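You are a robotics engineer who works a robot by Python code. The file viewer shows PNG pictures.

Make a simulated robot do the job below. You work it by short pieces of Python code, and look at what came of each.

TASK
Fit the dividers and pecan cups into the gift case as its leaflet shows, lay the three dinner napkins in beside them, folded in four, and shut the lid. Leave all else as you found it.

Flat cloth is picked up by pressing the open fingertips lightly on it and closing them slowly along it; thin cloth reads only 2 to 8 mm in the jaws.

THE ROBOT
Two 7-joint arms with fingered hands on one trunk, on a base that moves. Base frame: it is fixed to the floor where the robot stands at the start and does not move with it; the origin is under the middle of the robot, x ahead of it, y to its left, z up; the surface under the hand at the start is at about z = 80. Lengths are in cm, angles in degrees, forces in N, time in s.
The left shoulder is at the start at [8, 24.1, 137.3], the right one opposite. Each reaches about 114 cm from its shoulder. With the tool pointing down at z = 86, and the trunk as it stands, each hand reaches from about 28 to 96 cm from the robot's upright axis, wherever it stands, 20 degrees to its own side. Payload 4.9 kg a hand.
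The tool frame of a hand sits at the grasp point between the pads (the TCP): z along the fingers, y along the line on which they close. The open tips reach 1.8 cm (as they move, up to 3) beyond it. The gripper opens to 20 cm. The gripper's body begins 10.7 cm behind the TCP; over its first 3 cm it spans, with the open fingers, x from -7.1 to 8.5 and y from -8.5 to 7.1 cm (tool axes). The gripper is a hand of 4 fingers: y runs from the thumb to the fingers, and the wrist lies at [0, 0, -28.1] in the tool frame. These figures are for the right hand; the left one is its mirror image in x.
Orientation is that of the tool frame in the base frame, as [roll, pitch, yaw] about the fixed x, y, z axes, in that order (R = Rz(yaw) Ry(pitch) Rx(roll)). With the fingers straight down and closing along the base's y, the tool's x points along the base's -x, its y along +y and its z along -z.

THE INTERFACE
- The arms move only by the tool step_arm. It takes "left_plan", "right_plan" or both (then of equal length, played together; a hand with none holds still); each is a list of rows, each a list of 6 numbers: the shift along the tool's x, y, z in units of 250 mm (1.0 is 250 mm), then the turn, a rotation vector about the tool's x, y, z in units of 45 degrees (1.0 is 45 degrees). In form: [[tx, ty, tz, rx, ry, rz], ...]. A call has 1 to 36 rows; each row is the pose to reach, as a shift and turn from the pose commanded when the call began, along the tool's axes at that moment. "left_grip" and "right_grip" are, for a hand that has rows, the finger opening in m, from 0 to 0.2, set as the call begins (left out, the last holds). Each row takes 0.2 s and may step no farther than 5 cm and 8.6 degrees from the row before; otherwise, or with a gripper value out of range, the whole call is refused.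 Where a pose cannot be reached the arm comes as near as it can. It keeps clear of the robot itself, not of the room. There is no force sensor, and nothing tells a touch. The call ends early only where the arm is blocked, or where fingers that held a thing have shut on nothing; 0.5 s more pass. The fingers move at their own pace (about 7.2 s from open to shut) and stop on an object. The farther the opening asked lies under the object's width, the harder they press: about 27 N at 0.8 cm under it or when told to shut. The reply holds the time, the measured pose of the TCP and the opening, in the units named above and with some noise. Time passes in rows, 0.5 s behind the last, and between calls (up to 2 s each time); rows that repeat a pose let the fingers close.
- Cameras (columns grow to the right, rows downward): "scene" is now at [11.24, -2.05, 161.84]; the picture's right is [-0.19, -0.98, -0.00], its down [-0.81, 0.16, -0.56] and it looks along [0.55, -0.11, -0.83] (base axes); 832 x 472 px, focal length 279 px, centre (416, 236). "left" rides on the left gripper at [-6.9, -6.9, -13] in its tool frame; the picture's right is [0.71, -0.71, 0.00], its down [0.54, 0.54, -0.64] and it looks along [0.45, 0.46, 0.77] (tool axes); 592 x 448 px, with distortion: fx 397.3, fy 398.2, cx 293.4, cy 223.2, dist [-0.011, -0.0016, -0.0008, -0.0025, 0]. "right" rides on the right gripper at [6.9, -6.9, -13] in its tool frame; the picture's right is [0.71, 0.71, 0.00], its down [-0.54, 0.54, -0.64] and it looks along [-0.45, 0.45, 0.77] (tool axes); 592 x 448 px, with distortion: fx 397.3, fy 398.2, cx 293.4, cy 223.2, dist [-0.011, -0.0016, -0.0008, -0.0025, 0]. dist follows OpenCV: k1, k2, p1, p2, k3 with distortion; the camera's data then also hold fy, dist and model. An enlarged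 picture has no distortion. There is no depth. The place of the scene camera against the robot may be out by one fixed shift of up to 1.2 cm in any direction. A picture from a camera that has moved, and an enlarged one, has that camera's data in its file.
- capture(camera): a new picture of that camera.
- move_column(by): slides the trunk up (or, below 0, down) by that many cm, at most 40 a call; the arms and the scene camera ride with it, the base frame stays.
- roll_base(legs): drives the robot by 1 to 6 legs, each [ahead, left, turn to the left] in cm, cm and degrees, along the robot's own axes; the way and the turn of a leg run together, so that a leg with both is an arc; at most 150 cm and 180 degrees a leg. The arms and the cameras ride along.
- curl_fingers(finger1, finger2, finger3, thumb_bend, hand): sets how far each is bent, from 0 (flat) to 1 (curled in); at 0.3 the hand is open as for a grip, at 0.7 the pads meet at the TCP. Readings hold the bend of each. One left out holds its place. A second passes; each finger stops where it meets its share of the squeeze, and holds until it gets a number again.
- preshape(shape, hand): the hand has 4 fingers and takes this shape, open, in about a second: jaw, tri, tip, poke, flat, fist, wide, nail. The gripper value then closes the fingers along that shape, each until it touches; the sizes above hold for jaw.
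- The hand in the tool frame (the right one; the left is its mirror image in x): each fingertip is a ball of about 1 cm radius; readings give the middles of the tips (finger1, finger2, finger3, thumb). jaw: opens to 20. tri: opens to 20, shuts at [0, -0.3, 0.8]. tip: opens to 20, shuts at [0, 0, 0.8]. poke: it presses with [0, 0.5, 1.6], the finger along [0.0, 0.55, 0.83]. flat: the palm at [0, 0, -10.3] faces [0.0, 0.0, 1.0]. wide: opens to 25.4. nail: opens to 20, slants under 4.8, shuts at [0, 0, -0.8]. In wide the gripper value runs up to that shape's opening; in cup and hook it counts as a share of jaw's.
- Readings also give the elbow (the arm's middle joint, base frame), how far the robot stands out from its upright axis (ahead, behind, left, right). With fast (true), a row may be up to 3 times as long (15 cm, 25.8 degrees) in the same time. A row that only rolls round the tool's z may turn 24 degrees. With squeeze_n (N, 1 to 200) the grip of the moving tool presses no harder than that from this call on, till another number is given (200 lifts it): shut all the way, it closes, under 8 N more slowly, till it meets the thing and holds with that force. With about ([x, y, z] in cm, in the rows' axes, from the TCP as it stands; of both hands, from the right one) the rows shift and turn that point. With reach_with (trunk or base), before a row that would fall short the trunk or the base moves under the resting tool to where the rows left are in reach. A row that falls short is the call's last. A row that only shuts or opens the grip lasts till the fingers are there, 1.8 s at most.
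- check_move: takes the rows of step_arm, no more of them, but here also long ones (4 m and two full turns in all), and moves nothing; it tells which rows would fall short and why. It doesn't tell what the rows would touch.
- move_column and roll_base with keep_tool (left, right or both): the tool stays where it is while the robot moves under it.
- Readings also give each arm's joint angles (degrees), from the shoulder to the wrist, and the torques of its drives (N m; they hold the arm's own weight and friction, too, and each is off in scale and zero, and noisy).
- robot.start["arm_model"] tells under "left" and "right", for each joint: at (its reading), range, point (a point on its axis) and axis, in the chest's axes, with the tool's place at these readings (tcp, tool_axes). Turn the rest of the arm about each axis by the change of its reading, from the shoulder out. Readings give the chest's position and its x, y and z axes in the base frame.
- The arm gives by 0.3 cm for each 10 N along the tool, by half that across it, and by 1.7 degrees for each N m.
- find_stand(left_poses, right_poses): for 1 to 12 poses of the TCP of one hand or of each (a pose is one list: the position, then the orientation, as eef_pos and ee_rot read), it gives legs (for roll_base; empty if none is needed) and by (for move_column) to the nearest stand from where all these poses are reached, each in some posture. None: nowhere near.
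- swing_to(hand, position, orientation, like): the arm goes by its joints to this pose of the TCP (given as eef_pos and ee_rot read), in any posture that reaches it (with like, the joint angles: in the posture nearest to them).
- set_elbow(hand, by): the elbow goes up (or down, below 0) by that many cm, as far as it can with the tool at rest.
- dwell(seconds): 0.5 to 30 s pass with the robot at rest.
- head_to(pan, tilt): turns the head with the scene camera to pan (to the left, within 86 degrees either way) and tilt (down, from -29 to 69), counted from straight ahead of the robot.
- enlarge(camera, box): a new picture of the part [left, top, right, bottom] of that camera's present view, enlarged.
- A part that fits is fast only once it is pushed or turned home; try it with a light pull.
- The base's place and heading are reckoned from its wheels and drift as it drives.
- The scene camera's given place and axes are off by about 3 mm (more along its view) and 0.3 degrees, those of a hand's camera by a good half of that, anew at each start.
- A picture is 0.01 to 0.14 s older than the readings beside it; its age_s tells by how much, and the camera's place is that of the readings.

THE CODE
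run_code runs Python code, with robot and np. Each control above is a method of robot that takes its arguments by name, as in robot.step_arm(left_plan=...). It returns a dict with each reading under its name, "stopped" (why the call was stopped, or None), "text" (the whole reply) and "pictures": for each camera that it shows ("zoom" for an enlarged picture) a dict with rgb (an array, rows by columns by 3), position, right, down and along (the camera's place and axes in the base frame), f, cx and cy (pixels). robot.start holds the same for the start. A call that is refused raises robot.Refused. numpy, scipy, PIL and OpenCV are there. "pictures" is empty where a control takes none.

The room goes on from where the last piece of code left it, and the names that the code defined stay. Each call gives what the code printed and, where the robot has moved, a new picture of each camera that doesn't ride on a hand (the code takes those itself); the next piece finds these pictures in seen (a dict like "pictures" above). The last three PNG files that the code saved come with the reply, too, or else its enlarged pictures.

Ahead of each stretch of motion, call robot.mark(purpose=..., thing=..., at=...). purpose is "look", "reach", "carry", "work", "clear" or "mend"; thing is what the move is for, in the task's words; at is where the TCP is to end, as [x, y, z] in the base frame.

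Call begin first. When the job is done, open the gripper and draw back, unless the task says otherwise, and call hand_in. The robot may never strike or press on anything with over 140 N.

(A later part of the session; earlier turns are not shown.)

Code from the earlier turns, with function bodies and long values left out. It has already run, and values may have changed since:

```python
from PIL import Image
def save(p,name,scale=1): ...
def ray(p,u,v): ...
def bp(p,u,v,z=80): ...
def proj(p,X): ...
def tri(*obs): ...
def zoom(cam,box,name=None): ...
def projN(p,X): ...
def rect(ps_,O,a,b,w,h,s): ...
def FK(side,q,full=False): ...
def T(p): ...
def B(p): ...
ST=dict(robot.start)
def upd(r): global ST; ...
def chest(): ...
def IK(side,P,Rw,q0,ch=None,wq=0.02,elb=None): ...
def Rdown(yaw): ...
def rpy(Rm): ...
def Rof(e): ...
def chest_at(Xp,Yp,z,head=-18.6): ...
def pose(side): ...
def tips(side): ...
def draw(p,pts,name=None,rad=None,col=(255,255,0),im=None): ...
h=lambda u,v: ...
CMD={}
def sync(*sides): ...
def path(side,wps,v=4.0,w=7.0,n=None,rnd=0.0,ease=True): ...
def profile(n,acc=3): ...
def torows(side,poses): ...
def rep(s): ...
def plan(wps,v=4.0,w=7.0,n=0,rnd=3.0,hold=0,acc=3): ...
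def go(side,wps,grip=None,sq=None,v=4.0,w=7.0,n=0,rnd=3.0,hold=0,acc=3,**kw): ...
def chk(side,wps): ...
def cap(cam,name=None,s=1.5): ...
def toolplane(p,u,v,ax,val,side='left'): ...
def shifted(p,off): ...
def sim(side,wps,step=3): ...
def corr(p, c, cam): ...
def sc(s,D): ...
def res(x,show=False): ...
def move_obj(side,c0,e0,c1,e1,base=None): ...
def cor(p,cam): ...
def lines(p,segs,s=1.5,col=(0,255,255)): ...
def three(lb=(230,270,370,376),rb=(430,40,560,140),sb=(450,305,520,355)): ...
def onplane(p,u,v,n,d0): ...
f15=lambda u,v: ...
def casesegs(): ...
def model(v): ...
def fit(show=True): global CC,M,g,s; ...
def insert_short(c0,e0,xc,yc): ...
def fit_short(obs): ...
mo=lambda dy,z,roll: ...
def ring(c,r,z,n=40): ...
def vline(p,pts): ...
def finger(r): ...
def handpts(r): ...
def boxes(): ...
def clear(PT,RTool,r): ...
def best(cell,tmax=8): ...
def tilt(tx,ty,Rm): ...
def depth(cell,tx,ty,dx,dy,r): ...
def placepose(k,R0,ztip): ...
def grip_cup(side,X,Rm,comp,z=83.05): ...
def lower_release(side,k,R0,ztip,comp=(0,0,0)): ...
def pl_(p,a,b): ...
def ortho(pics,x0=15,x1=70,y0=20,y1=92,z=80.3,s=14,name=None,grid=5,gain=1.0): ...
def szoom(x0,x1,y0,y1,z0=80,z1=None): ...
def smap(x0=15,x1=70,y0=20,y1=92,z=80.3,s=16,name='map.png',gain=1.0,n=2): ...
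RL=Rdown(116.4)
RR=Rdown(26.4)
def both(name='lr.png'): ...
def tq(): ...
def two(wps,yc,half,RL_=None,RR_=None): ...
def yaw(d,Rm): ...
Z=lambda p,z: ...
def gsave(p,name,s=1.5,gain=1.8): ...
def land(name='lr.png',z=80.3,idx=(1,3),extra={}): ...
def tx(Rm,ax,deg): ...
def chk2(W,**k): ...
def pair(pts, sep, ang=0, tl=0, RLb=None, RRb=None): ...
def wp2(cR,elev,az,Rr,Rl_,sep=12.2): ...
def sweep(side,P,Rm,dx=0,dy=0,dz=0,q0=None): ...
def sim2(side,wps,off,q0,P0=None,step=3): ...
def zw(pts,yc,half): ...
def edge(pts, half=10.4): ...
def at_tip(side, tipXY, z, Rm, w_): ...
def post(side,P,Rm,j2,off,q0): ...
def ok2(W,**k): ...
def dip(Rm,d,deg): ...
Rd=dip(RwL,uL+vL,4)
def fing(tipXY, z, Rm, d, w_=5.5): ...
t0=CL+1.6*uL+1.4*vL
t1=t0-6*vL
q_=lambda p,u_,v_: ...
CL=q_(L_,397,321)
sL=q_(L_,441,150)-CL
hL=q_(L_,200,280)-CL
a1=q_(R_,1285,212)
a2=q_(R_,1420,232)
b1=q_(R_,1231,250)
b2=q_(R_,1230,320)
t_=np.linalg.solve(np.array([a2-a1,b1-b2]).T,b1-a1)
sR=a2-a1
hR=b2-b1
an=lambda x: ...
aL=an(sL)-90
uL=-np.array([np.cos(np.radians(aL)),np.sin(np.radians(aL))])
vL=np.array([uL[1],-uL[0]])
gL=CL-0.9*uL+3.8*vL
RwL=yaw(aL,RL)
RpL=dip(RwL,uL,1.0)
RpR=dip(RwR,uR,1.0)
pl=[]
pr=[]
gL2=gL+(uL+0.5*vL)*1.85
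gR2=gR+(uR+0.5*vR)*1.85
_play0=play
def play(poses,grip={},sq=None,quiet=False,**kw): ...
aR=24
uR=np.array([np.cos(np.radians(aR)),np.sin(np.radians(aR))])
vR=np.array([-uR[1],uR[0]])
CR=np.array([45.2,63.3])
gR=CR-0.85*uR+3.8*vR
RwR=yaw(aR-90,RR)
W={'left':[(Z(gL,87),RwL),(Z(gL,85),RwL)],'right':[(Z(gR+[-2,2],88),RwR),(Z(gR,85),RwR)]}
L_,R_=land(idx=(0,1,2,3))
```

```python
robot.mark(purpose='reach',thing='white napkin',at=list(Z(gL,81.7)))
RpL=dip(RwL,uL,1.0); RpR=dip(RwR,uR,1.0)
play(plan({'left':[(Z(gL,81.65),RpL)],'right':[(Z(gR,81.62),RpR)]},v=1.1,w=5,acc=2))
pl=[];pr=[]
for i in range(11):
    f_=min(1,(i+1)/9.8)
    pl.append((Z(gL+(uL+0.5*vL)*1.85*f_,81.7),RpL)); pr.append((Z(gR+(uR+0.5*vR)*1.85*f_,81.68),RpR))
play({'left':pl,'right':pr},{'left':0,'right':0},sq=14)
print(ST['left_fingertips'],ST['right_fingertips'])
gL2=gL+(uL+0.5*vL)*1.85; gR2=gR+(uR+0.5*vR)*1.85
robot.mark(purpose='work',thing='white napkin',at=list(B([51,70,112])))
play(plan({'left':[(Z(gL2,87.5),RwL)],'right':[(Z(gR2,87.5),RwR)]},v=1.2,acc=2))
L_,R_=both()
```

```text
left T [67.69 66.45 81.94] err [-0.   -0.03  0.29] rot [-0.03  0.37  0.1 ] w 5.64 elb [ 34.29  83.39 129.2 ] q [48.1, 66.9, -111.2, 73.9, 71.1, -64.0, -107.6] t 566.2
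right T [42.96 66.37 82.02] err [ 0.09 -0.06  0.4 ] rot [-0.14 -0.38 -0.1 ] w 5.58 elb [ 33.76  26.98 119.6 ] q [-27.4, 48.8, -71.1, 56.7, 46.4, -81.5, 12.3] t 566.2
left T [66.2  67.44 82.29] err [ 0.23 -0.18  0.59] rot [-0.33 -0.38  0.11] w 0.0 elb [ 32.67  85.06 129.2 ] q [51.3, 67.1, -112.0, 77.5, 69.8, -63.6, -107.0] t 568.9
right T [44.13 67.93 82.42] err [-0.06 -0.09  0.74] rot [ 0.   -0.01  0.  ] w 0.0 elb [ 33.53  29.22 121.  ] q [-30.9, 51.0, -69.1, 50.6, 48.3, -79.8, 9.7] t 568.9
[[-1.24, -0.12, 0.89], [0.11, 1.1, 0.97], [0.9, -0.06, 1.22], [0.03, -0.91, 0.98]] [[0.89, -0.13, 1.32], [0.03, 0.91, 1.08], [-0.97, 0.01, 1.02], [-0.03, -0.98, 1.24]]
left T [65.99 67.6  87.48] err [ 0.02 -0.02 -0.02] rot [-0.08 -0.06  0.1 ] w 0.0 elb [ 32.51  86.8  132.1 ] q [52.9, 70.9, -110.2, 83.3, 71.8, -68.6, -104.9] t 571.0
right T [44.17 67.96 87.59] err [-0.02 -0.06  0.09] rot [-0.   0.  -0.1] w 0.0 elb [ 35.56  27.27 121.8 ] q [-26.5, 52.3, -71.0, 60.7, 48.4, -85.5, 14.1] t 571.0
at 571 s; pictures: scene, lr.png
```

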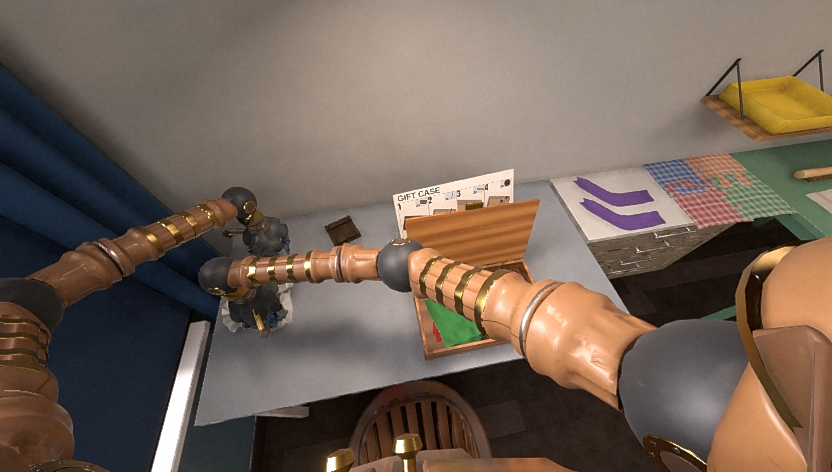

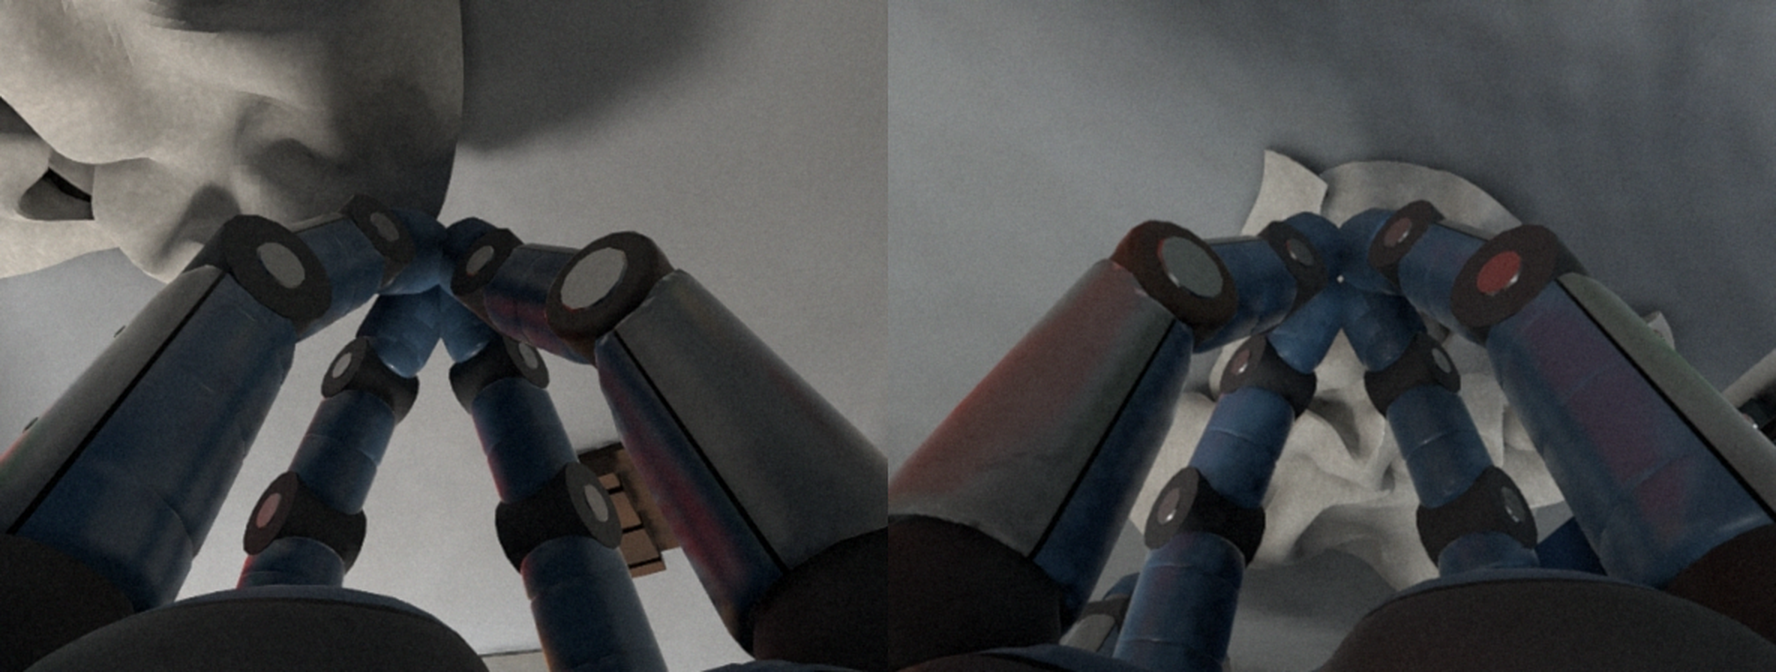

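```python
robot.mark(purpose='mend',thing='white napkin',at=list(Z(gR,81.7)))
go('right',[(Z(gR+[0,0.8],86),RwR)],n=6,hold=6,grip=7.5)
L_,R_=land(idx=(0,1,2,3))
ps=szoom(58,72,60,76,80,90); Image.fromarray(np.clip(ps['rgb']*1.4,0,255).astype(np.uint8)).save('z.png')
pz=zoom('right',[90,330,250,448]); Image.fromarray(np.clip(pz['rgb']*1.8,0,255).astype(np.uint8)).save('z2.png')
```

```text
right T [42.89 67.15 86.1 ] err [ 0.01 -0.08  0.1 ] rot [-0.   0.  -0.1] w 7.47 elb [ 35.09  26.47 120.6 ] q [-25.6, 50.4, -71.8, 62.5, 47.1, -85.2, 15.1] t 573.6
at 574 s; pictures: scene, lr.png, z.png, z2.png
```

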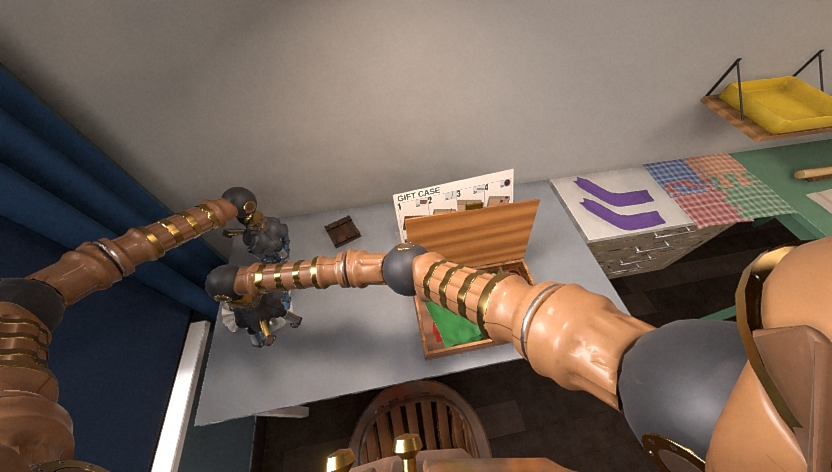

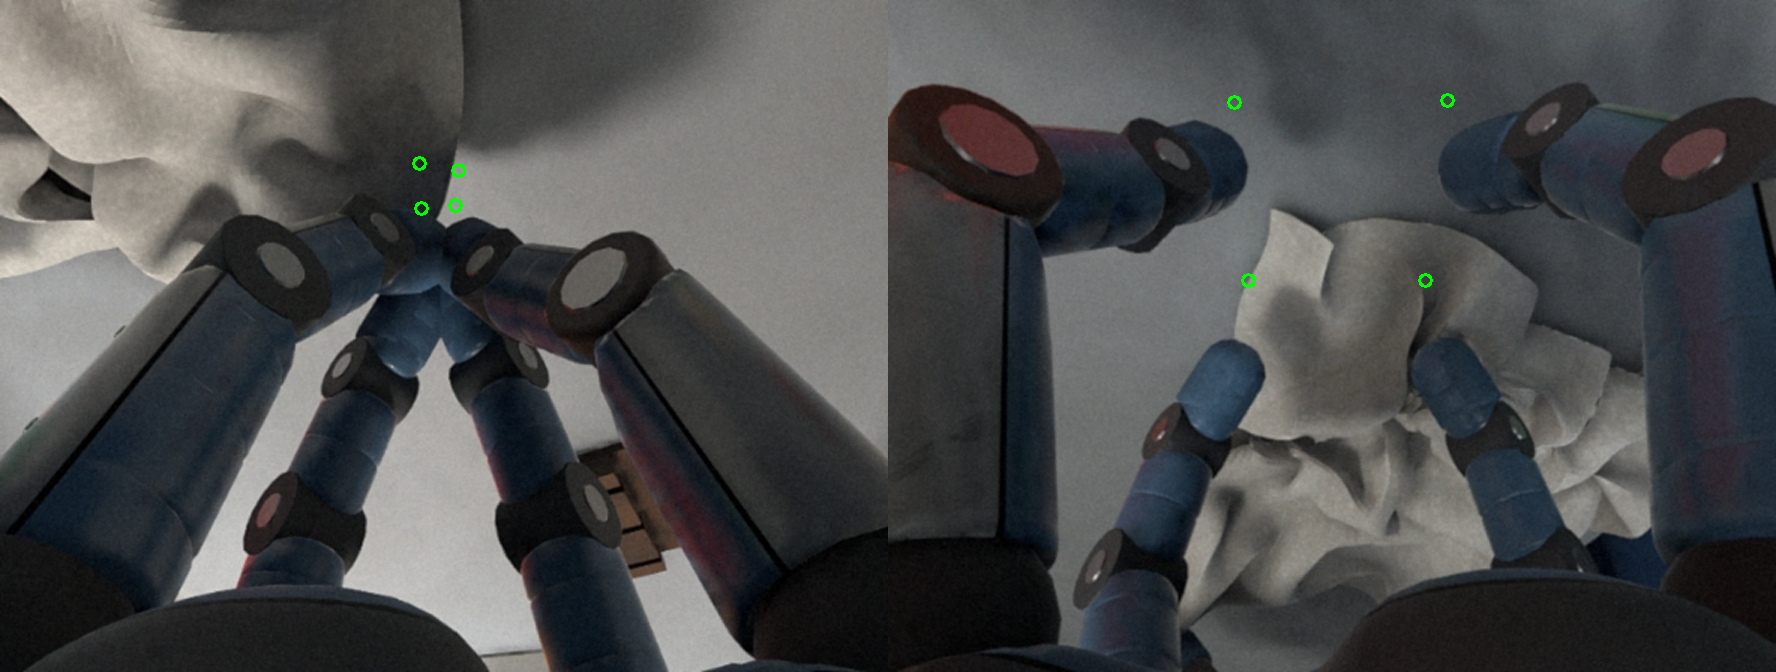

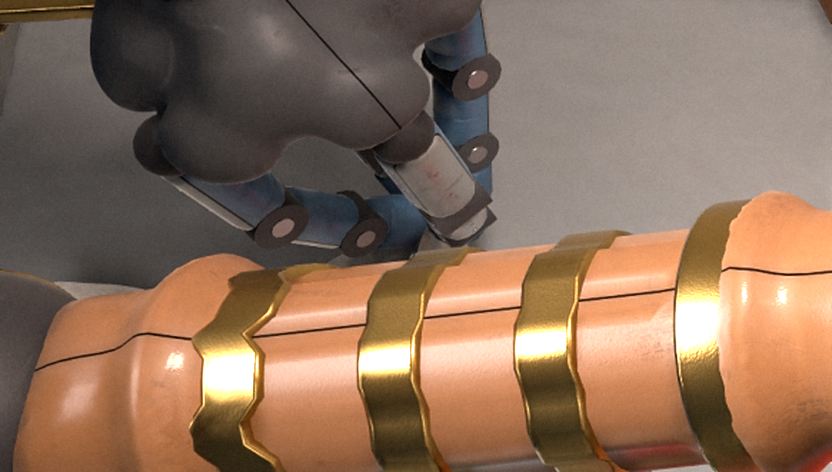

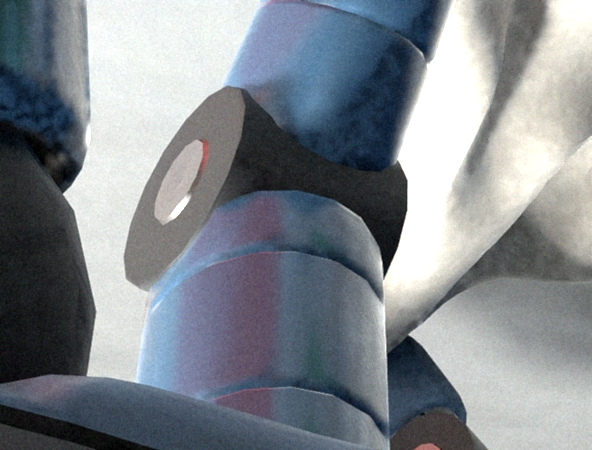

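```python
print(T(bp(R_,*f15(1272-888,208),80.4)),[T(t_)[:2] for t_ in tips('right')])
gR=T(CMD['right'][0])[:2]-0.75*uR+0.55*vR
go('right',[(Z(gR,83.5),RpR),(Z(gR,81.68),RpR)],v=1.1,acc=2,rnd=0.3,grip=7.0)
L_,R_=both('lr0.png')
play({'right':[(Z(gR+uR*2.4*min(1,(i+1)/12.5),81.72),RpR) for i in range(14)]},{'right':0},sq=14)
print(ST['right_fingertips'])
gR2=gR+uR*2.4
go('right',[(Z(gR2,87.5),RwR)],v=1.2,acc=2)
L_,R_=both()
```

```text
[44.06 65.15 80.4 ] [array([38.44, 68.84]), array([44.61, 71.6 ]), array([47.34, 65.39]), array([41.19, 62.82])]
right T [42.07 67.38 82.03] err [ 0.1  -0.05  0.35] rot [ 0.08 -0.36 -0.2 ] w 6.84 elb [ 33.41  27.7  119.8 ] q [-28.7, 49.1, -71.0, 56.2, 46.7, -81.0, 13.3] t 575.3
right T [44.13 68.38 82.4 ] err [-0.04 -0.02  0.68] rot [0.11 0.27 0.  ] w 0.0 elb [ 33.4  29.6 121.3] q [-31.5, 51.3, -68.9, 49.7, 48.8, -79.4, 9.5] t 578.5
[[0.88, 0.03, 1.35], [0.05, 0.98, 0.92], [-1.23, -0.33, 0.57], [0.01, -0.9, 1.21]]
right T [44.14 68.36 87.55] err [-0.02 -0.04  0.05] rot [-0.48 -0.14 -0.  ] w 0.0 elb [ 35.31  28.02 122.1 ] q [-27.8, 52.7, -70.6, 59.2, 48.4, -85.5, 13.9] t 580.4
at 580 s; pictures: scene, lr0.png, lr.png
```

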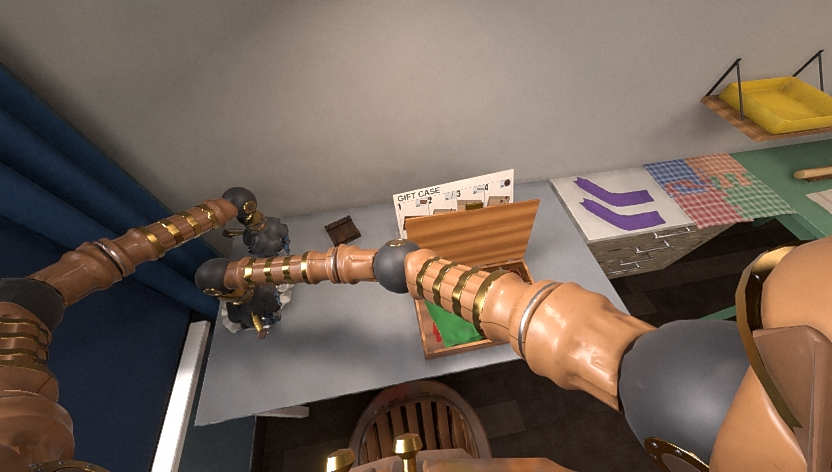

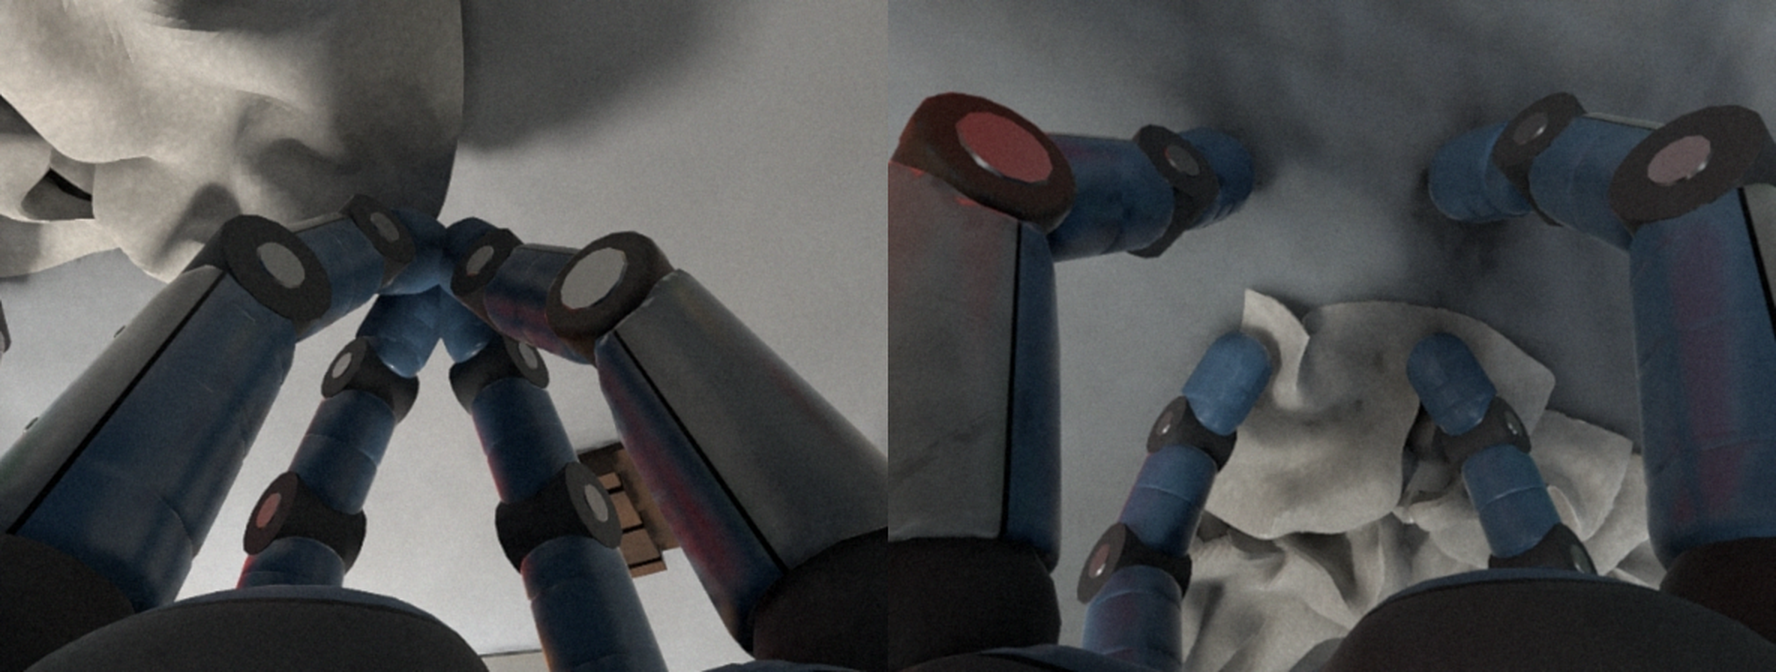

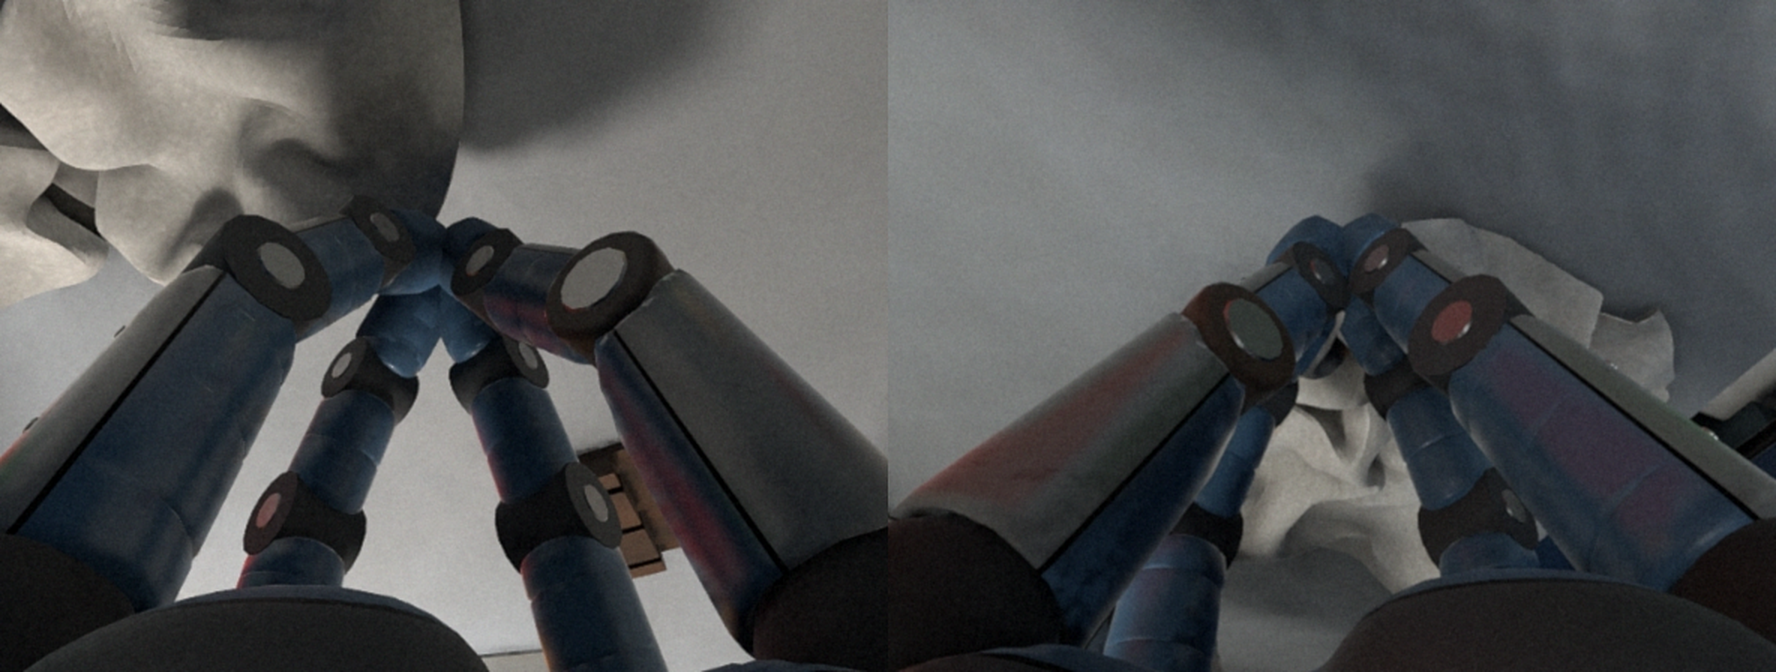

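```python
print(ST['right_fingertips'])
robot.mark(purpose='work',thing='white napkin',at=list(B([51,69.5,113])))
upd(robot.move_column(by=14)); sync('left','right'); rep('left'); rep('right')
L_,R_=both()
RL9=yaw(90,RL)
W={'left':[(B([60,69,108]),yaw(40,RL)),(B([51,69.3,113]),RL9)],'right':[(B([45,52,108]),yaw(-33,RR)),(B([51,38.7,113]),RR)]}
sim('left',W['left']); sim('right',W['right']); ok2(W)
```

```text
[[0.95, 0.08, 1.33], [-0.04, 1.12, 0.91], [-1.2, -0.2, 0.59], [0.0, -0.81, 1.14]]
left T [ 66.06  67.6  101.34] err [0. 0. 0.] rot [0. 0. 0.] w 0.0 elb [ 32.73  86.77 146.4 ] q [52.6, 71.5, -110.9, 83.3, 72.5, -67.9, -104.7] t 582.7
right T [ 44.22  68.35 101.5 ] err [0. 0. 0.] rot [0. 0. 0.] w 0.0 elb [ 35.5   27.77 136.  ] q [-27.2, 52.7, -71.1, 59.9, 48.6, -85.3, 14.2] t 582.7
0 [ 65.91  67.64 101.5 ] [  52.   71. -111.   83.   73.  -68. -103.] 0.0 elb [ 33.29  87.4  145.97]
3 [ 63.82  68.12 103.81] [  56.   72. -110.   89.   71.  -71.  -86.] 0.0 elb [ 31.25  89.37 146.41]
6 [ 61.12  68.74 106.76] [  61.   72. -108.   96.   69.  -75.  -63.] 0.0 elb [ 28.49  91.5  146.65]
9 [ 57.83  69.07 109.2 ] [  66.   71. -106.  104.   67.  -80.  -41.] 0.0 elb [ 25.33  93.26 146.21]
12 [ 54.11  69.2  111.27] [  71.   70. -105.  111.   65.  -84.  -19.] 0.0 elb [ 21.79  94.56 145.15]
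15 [ 51.21  69.29 112.88] [  75.   68. -104.  116.   64.  -88.   -2.] 0.0 elb [ 18.97  95.23 144.08]
16 [ 51.   69.3 113. ] [  75.   68. -104.  117.   64.  -88.   -1.] 0.0 elb [ 18.77  95.26 144.  ]
0 [ 44.24  67.81 101.72] [-26.  52. -72.  62.  49. -86.  13.] 0.0 elb [ 36.11  27.62 135.68]
3 [ 44.61  60.18 104.75] [-11.  50. -78.  80.  49. -92.   1.] 0.0 elb [ 38.81  19.15 134.16]
6 [ 45.73  50.75 108.46] [  5.  52. -86.  96.  52. -96. -17.] 0.0 elb [ 40.89   9.59 134.63]
9 [ 49.2   42.69 111.5 ] [ 17.  57. -91. 103.  57. -96. -40.] 0.0 elb [ 42.36   1.83 137.43]
12 [ 51.   38.7 113. ] [ 22.  59. -92. 105.  60. -95. -52.] 0.0 elb [ 42.66  -1.89 139.2 ]
every row is in reach
at 583 s; pictures: scene, lr.png
```

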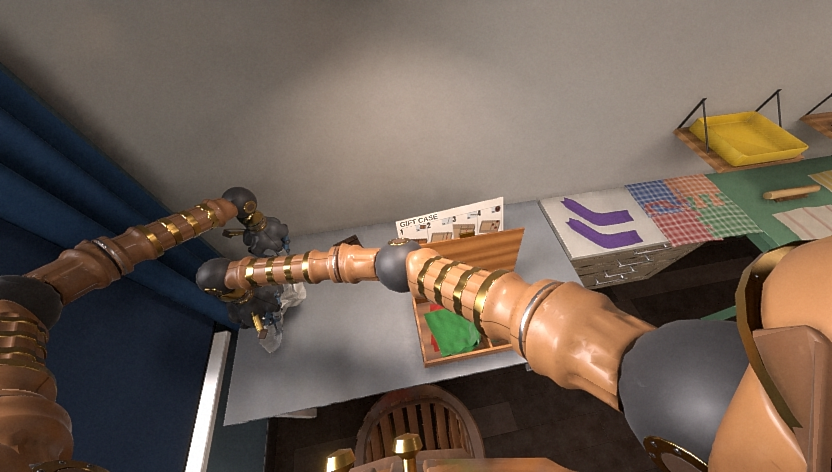

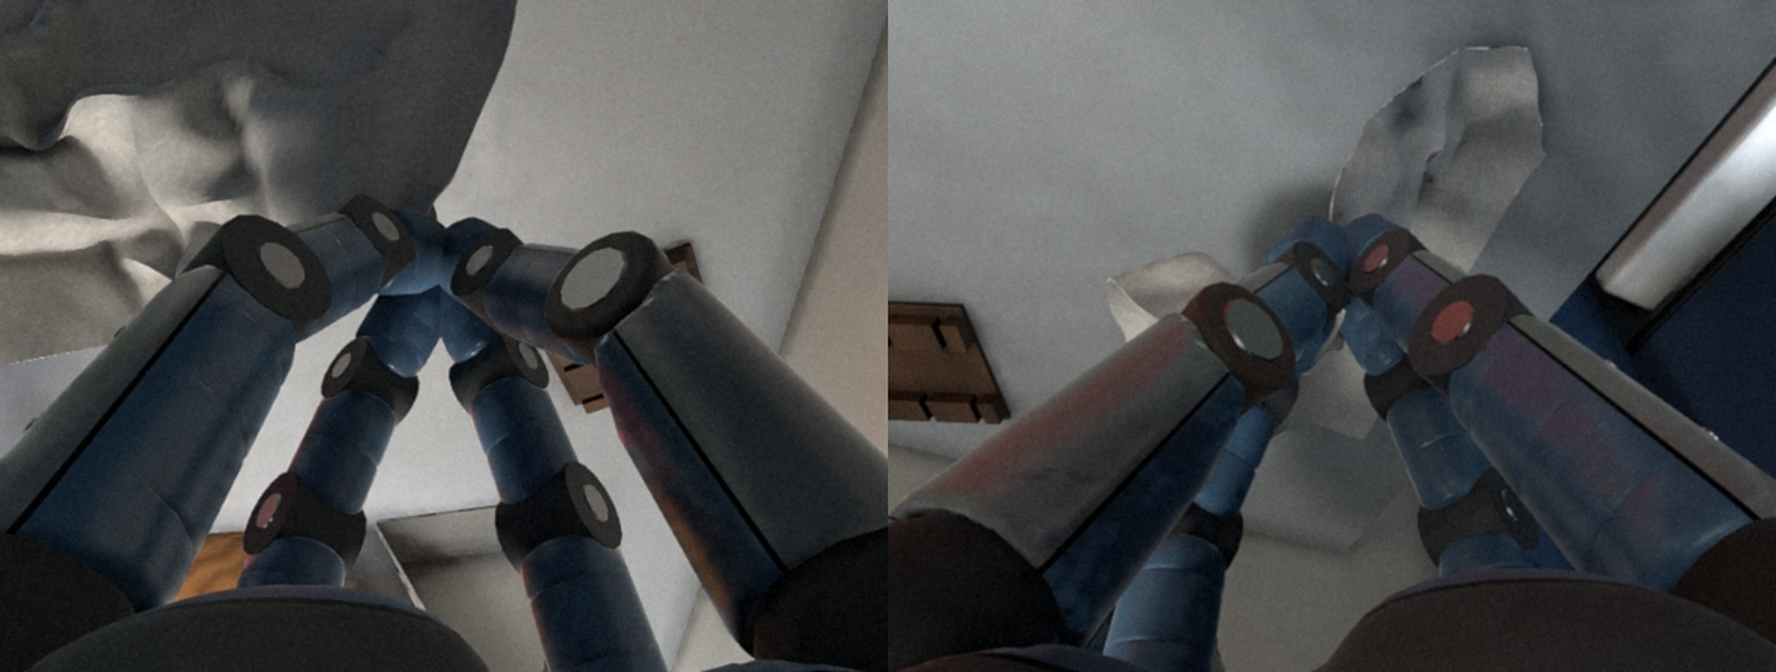

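```python
upd(robot.set_elbow(hand='left',by=-9)); sync('left','right'); rep('left')
W={'left':[(B([60,68.5,108]),yaw(40,RL)),(B([50.5,67.6,113]),RL9)],'right':[(B([44,52,108]),yaw(-33,RR)),(B([50.5,37.6,113]),RR)]}
sim('left',W['left'],8)
if ok2(W): play(plan(W,v=2.5,w=6,acc=4))
L_,R_=both()
ps=szoom(42,58,32,72,80,114); Image.fromarray(np.clip(ps['rgb']*1.3,0,255).astype(np.uint8)).save('z.png')
```

```text
left T [ 65.95  67.6  101.36] err [0. 0. 0.] rot [0. 0. 0.] w 0.0 elb [ 28.44  84.48 137.4 ] q [56.3, 57.1, -94.6, 83.3, 57.5, -82.3, -111.7] t 584.2
0 [ 65.81  67.62 101.52] [  56.   57.  -94.   83.   57.  -83. -110.] 0.0 elb [ 28.92  85.08 137.05]
8 [ 58.99  68.39 108.5 ] [ 67.  50. -89. 101.  51. -98. -59.] 0.0 elb [ 21.83  86.52 133.17]
16 [ 50.5  67.6 113. ] [  77.   39.  -86.  118.   43. -114.  -18.] 0.0 elb [ 14.65  82.99 126.97]
every row is in reach
left T [ 50.46  67.62 112.98] err [-0.04  0.02 -0.02] rot [-0.  -0.  -0.2] w 0.0 elb [ 16.02  90.96 137.  ] q [77.8, 56.7, -98.1, 118.4, 56.7, -99.0, -5.5] t 589.6
right T [ 50.52  37.67 113.  ] err [0.02 0.07 0.  ] rot [-0.   -0.14 -0.1 ] w 0.0 elb [ 41.91  -3.2  138.5 ] q [22.7, 58.4, -92.5, 107.1, 58.7, -96.7, -51.1] t 589.6
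at 590 s; pictures: scene, lr.png, z.png
```

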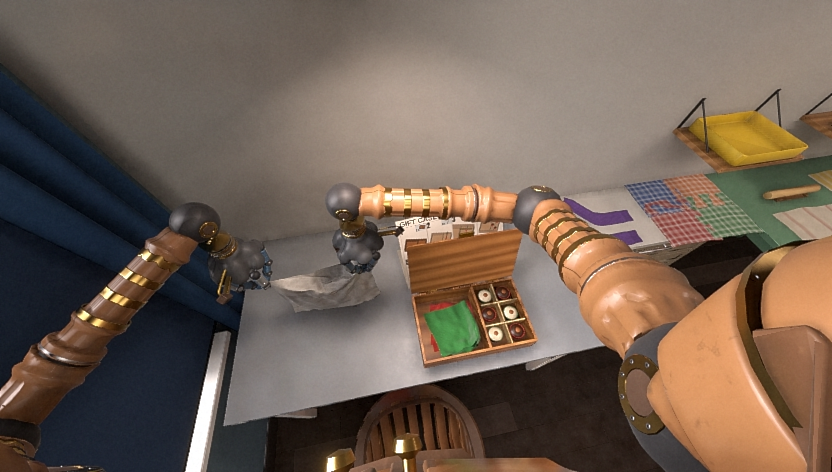

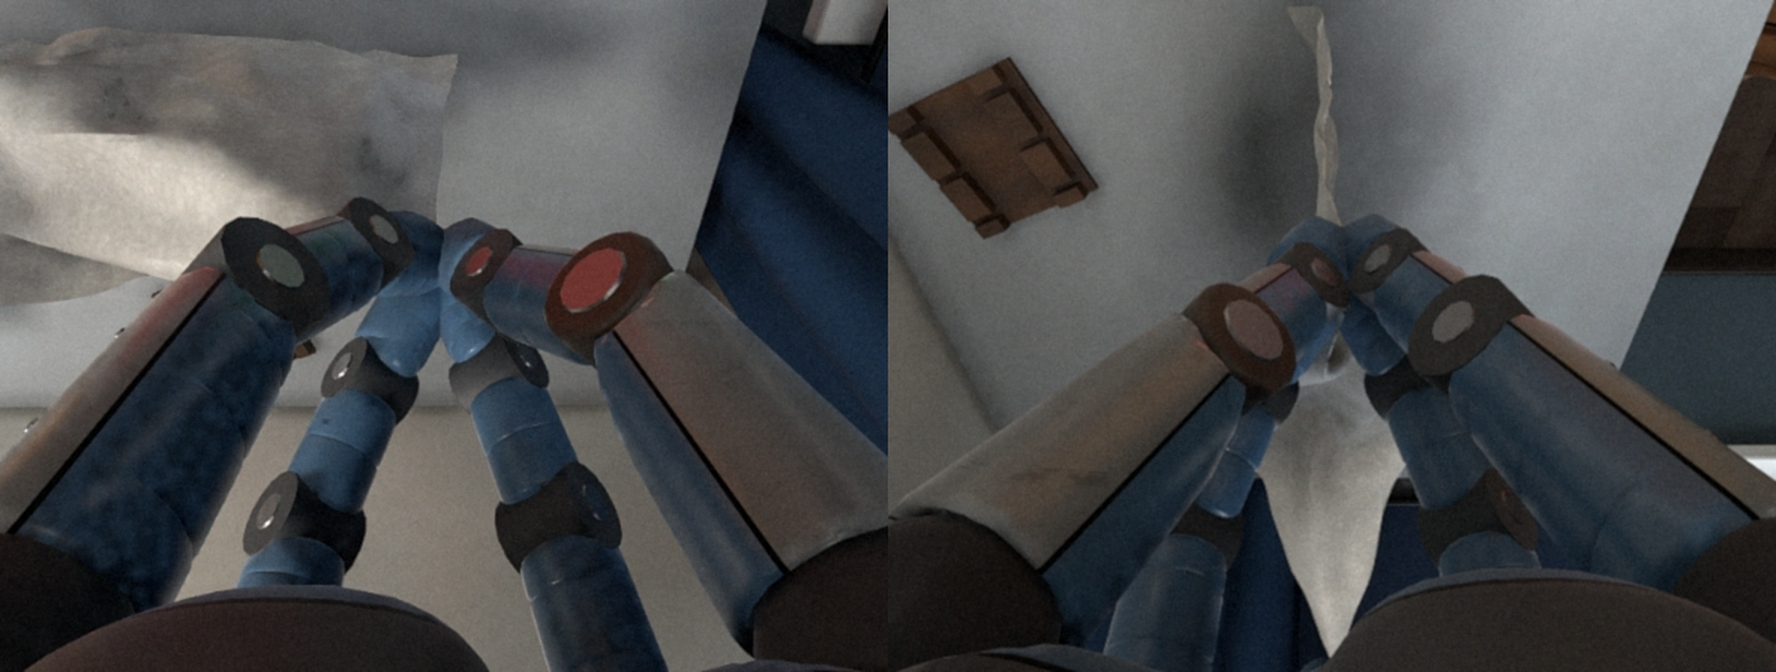

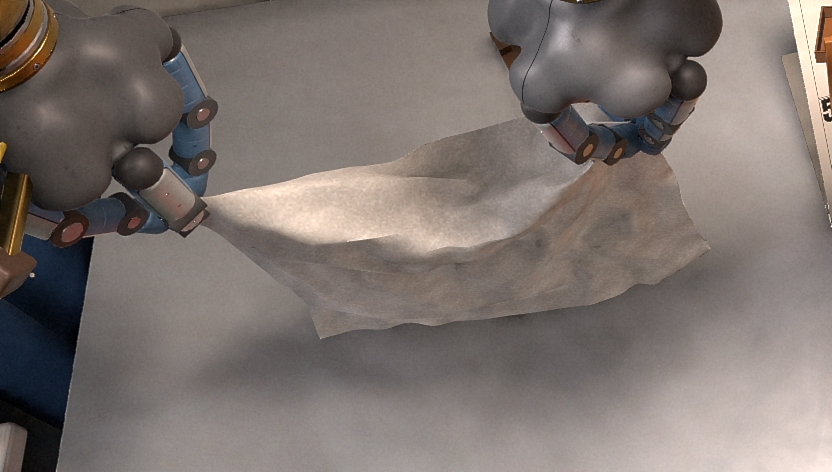

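```python
X,e=tri((ps,320,338),(L_,*f15(458,55))); print(T(X),e)
X,e=tri((ps,710,247),(R_,*f15(1289-888,7))); print(T(X),e)
W=two([(50.3,110.5),(48,107.5),(40,101),(31.0,94)],52.6,15.9,RL9,RR)
sim('left',W['left'],3); sim('right',W['right'],3); ok2(W,v=1.8)
```

```text
[52.16 68.84 82.48] [0.16, 0.16]
[53.22 36.02 84.71] [0.2, 0.2]
0 [ 50.33  67.72 112.48] [ 77.  56. -98. 118.  56. -99.  -5.] 0.0 elb [ 16.47  91.35 136.54]
3 [ 46.1   68.49 106.08] [  85.   54. -108.  118.   50.  -93.   -7.] 0.0 elb [ 11.37  91.19 134.56]
6 [37.94 68.5  99.41] [  96.   54. -124.  121.   42.  -85.   -7.] 0.0 elb [  3.82  91.23 133.85]
9 [31.46 68.5  94.36] [ 104.   56. -136.  122.   36.  -78.   -7.] 0.0 elb [ -1.33  91.02 134.22]
10 [31.  68.5 94. ] [ 104.   56. -136.  122.   36.  -78.   -7.] 0.0 elb [ -1.67  90.98 134.26]
0 [ 50.33  37.48 112.48] [ 24.  58. -93. 107.  59. -96. -52.] 0.0 elb [ 41.75  -3.05 138.4 ]
3 [ 46.1   36.71 106.08] [  27.   54. -101.  108.   52.  -92.  -50.] 0.0 elb [ 38.94  -4.14 135.04]
6 [37.94 36.7  99.41] [  30.   48. -111.  111.   44.  -89.  -45.] 0.0 elb [ 35.26  -4.53 131.19]
9 [31.46 36.7  94.36] [  32.   44. -120.  111.   37.  -86.  -40.] 0.0 elb [ 32.51  -4.3  128.66]
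10 [31.  36.7 94. ] [  32.   44. -121.  111.   37.  -86.  -40.] 0.0 elb [ 32.31  -4.26 128.49]
every row is in reach
at 590 s; pictures: scene
```

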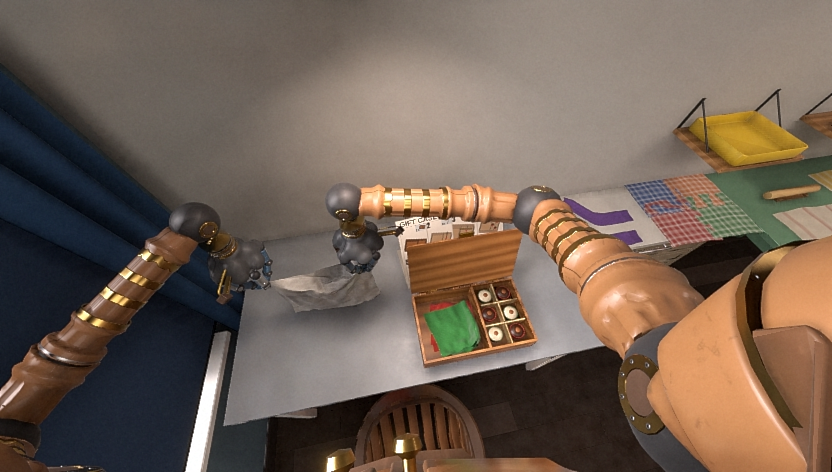

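```python
pts=[(49.8,109.5),(47.5,106.5),(39.5,100),(30.5,93.2)]
W={'left':[(B([x_+0.5,68.2,z_+1.1]),RL9) for x_,z_ in pts],'right':[(B([x_+0.5,36.9,z_-1.1]),RR) for x_,z_ in pts]}
if ok2(W,v=1.7): play(plan(W,v=1.7,acc=3,rnd=1.5))
L_,R_=both()
smap(22,60,28,76,80.3,17,'m.png',1.2);
```

```text
every row is in reach
left T [31.07 68.33 94.26] err [ 0.07  0.13 -0.04] rot [ 0.07 -0.07 -0.2 ] w 0.0 elb [  4.22  94.69 140.2 ] q [93.8, 64.8, -139.2, 122.0, 38.9, -69.2, 4.2] t 594.5
right T [30.99 36.99 92.18] err [-0.01  0.09  0.08] rot [-0.07 -0.07 -0.2 ] w 0.0 elb [ 31.64  -4.02 127.6 ] q [30.9, 42.4, -120.8, 108.5, 35.3, -84.6, -40.0] t 594.5
at 595 s; pictures: scene, lr.png, m.png
```

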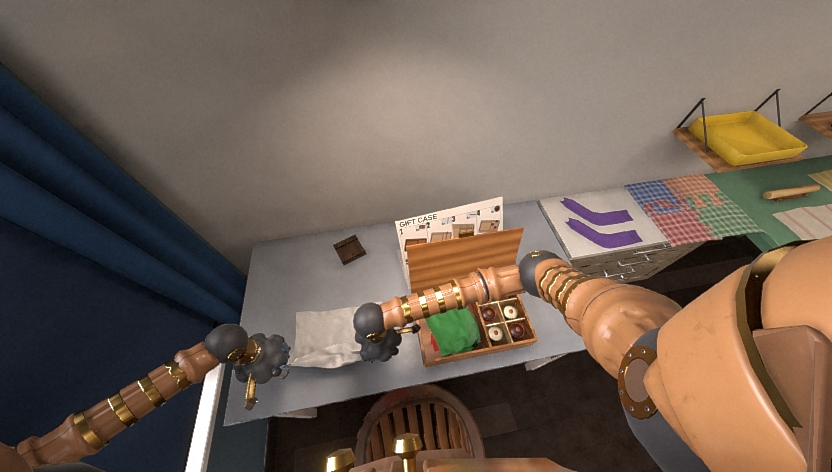

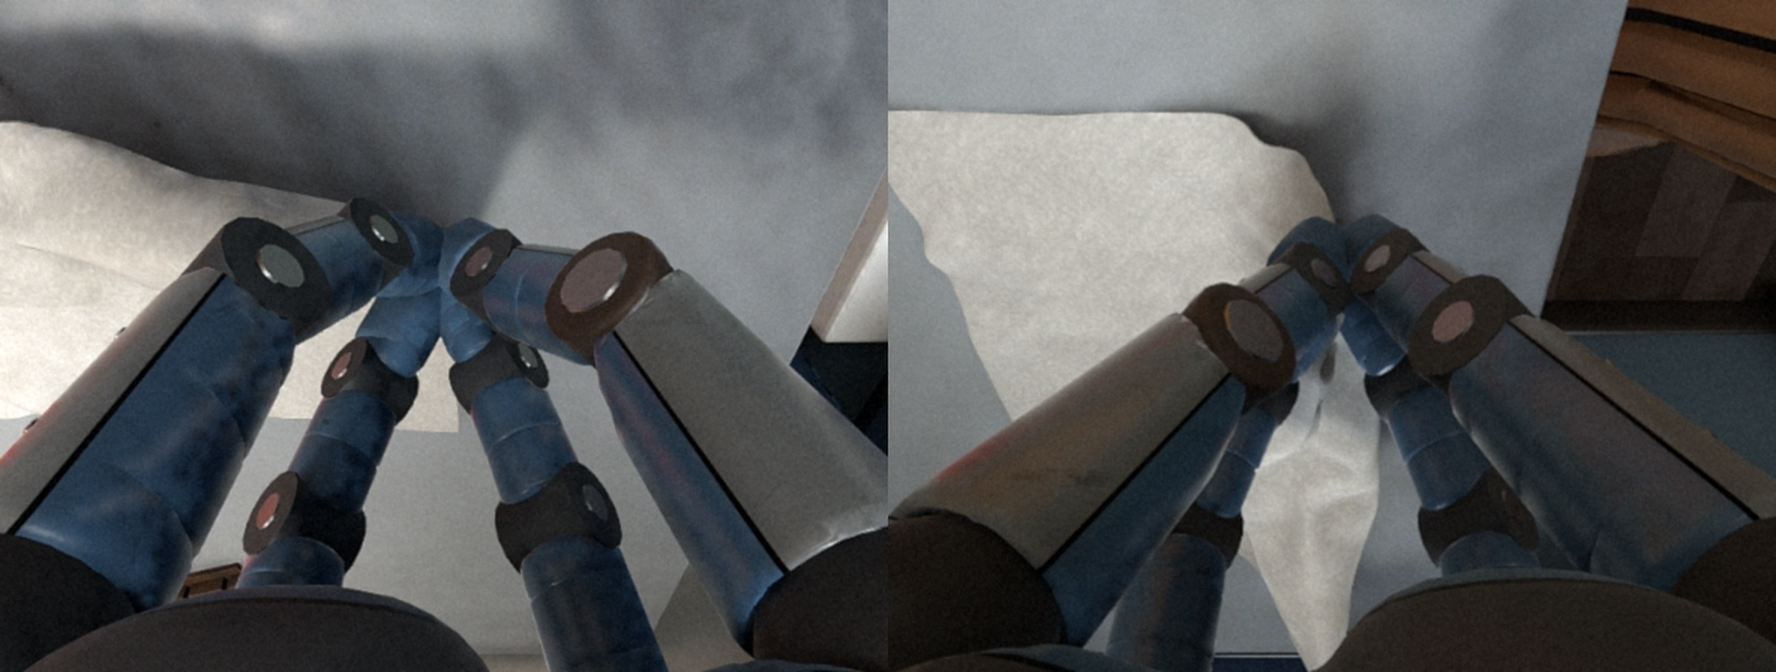

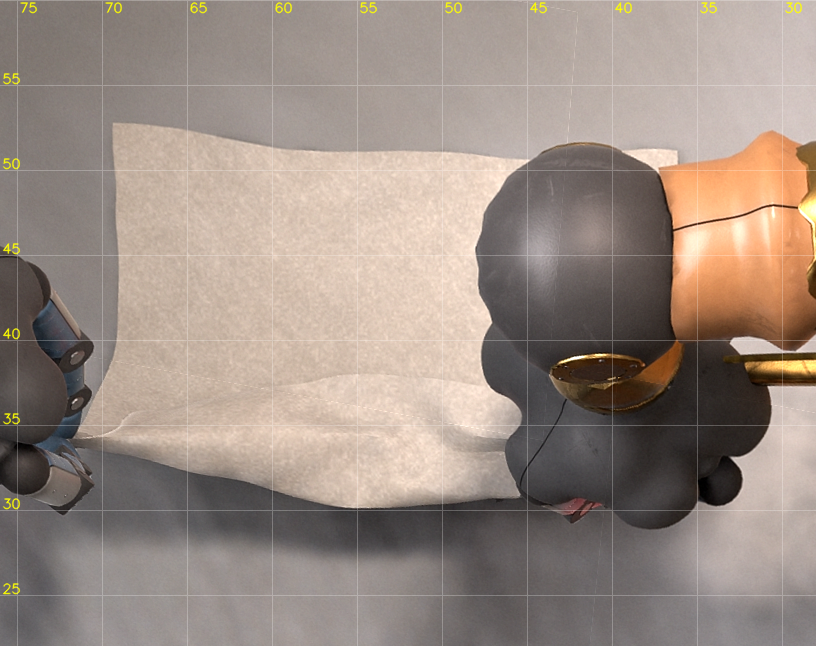

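```python
Wl=[(B([38,68.3,93.5]),RL9),(B([44.5,68.3,88.5]),RL9),(B([47.6,68.3,84]),RL9)]
Wr=[(B([36.5,37,91.3]),RR),(B([41.8,37,87.3]),RR),(B([44.2,37,84]),RR)]
W={'left':Wl,'right':Wr}
if ok2(W,v=1.6): play(plan(W,v=1.6,acc=3,rnd=2))
L_,R_=both()
smap(22,60,28,76,80.3,17,'m.png',1.2);
```

```text
every row is in reach
left T [47.68 68.32 84.03] err [0.08 0.02 0.03] rot [ 0.28 -0.28 -0.2 ] w 0.0 elb [ 17.42  87.74 133.5 ] q [73.3, 53.4, -124.5, 90.2, 47.3, -63.0, -6.4] t 598.3
right T [44.18 37.06 84.08] err [-0.02  0.06  0.08] rot [ 0.   0.  -0.1] w 0.0 elb [ 33.71  -0.16 128.1 ] q [22.8, 42.6, -110.3, 83.9, 41.7, -71.7, -55.9] t 598.3
at 599 s; pictures: scene, lr.png, m.png
```

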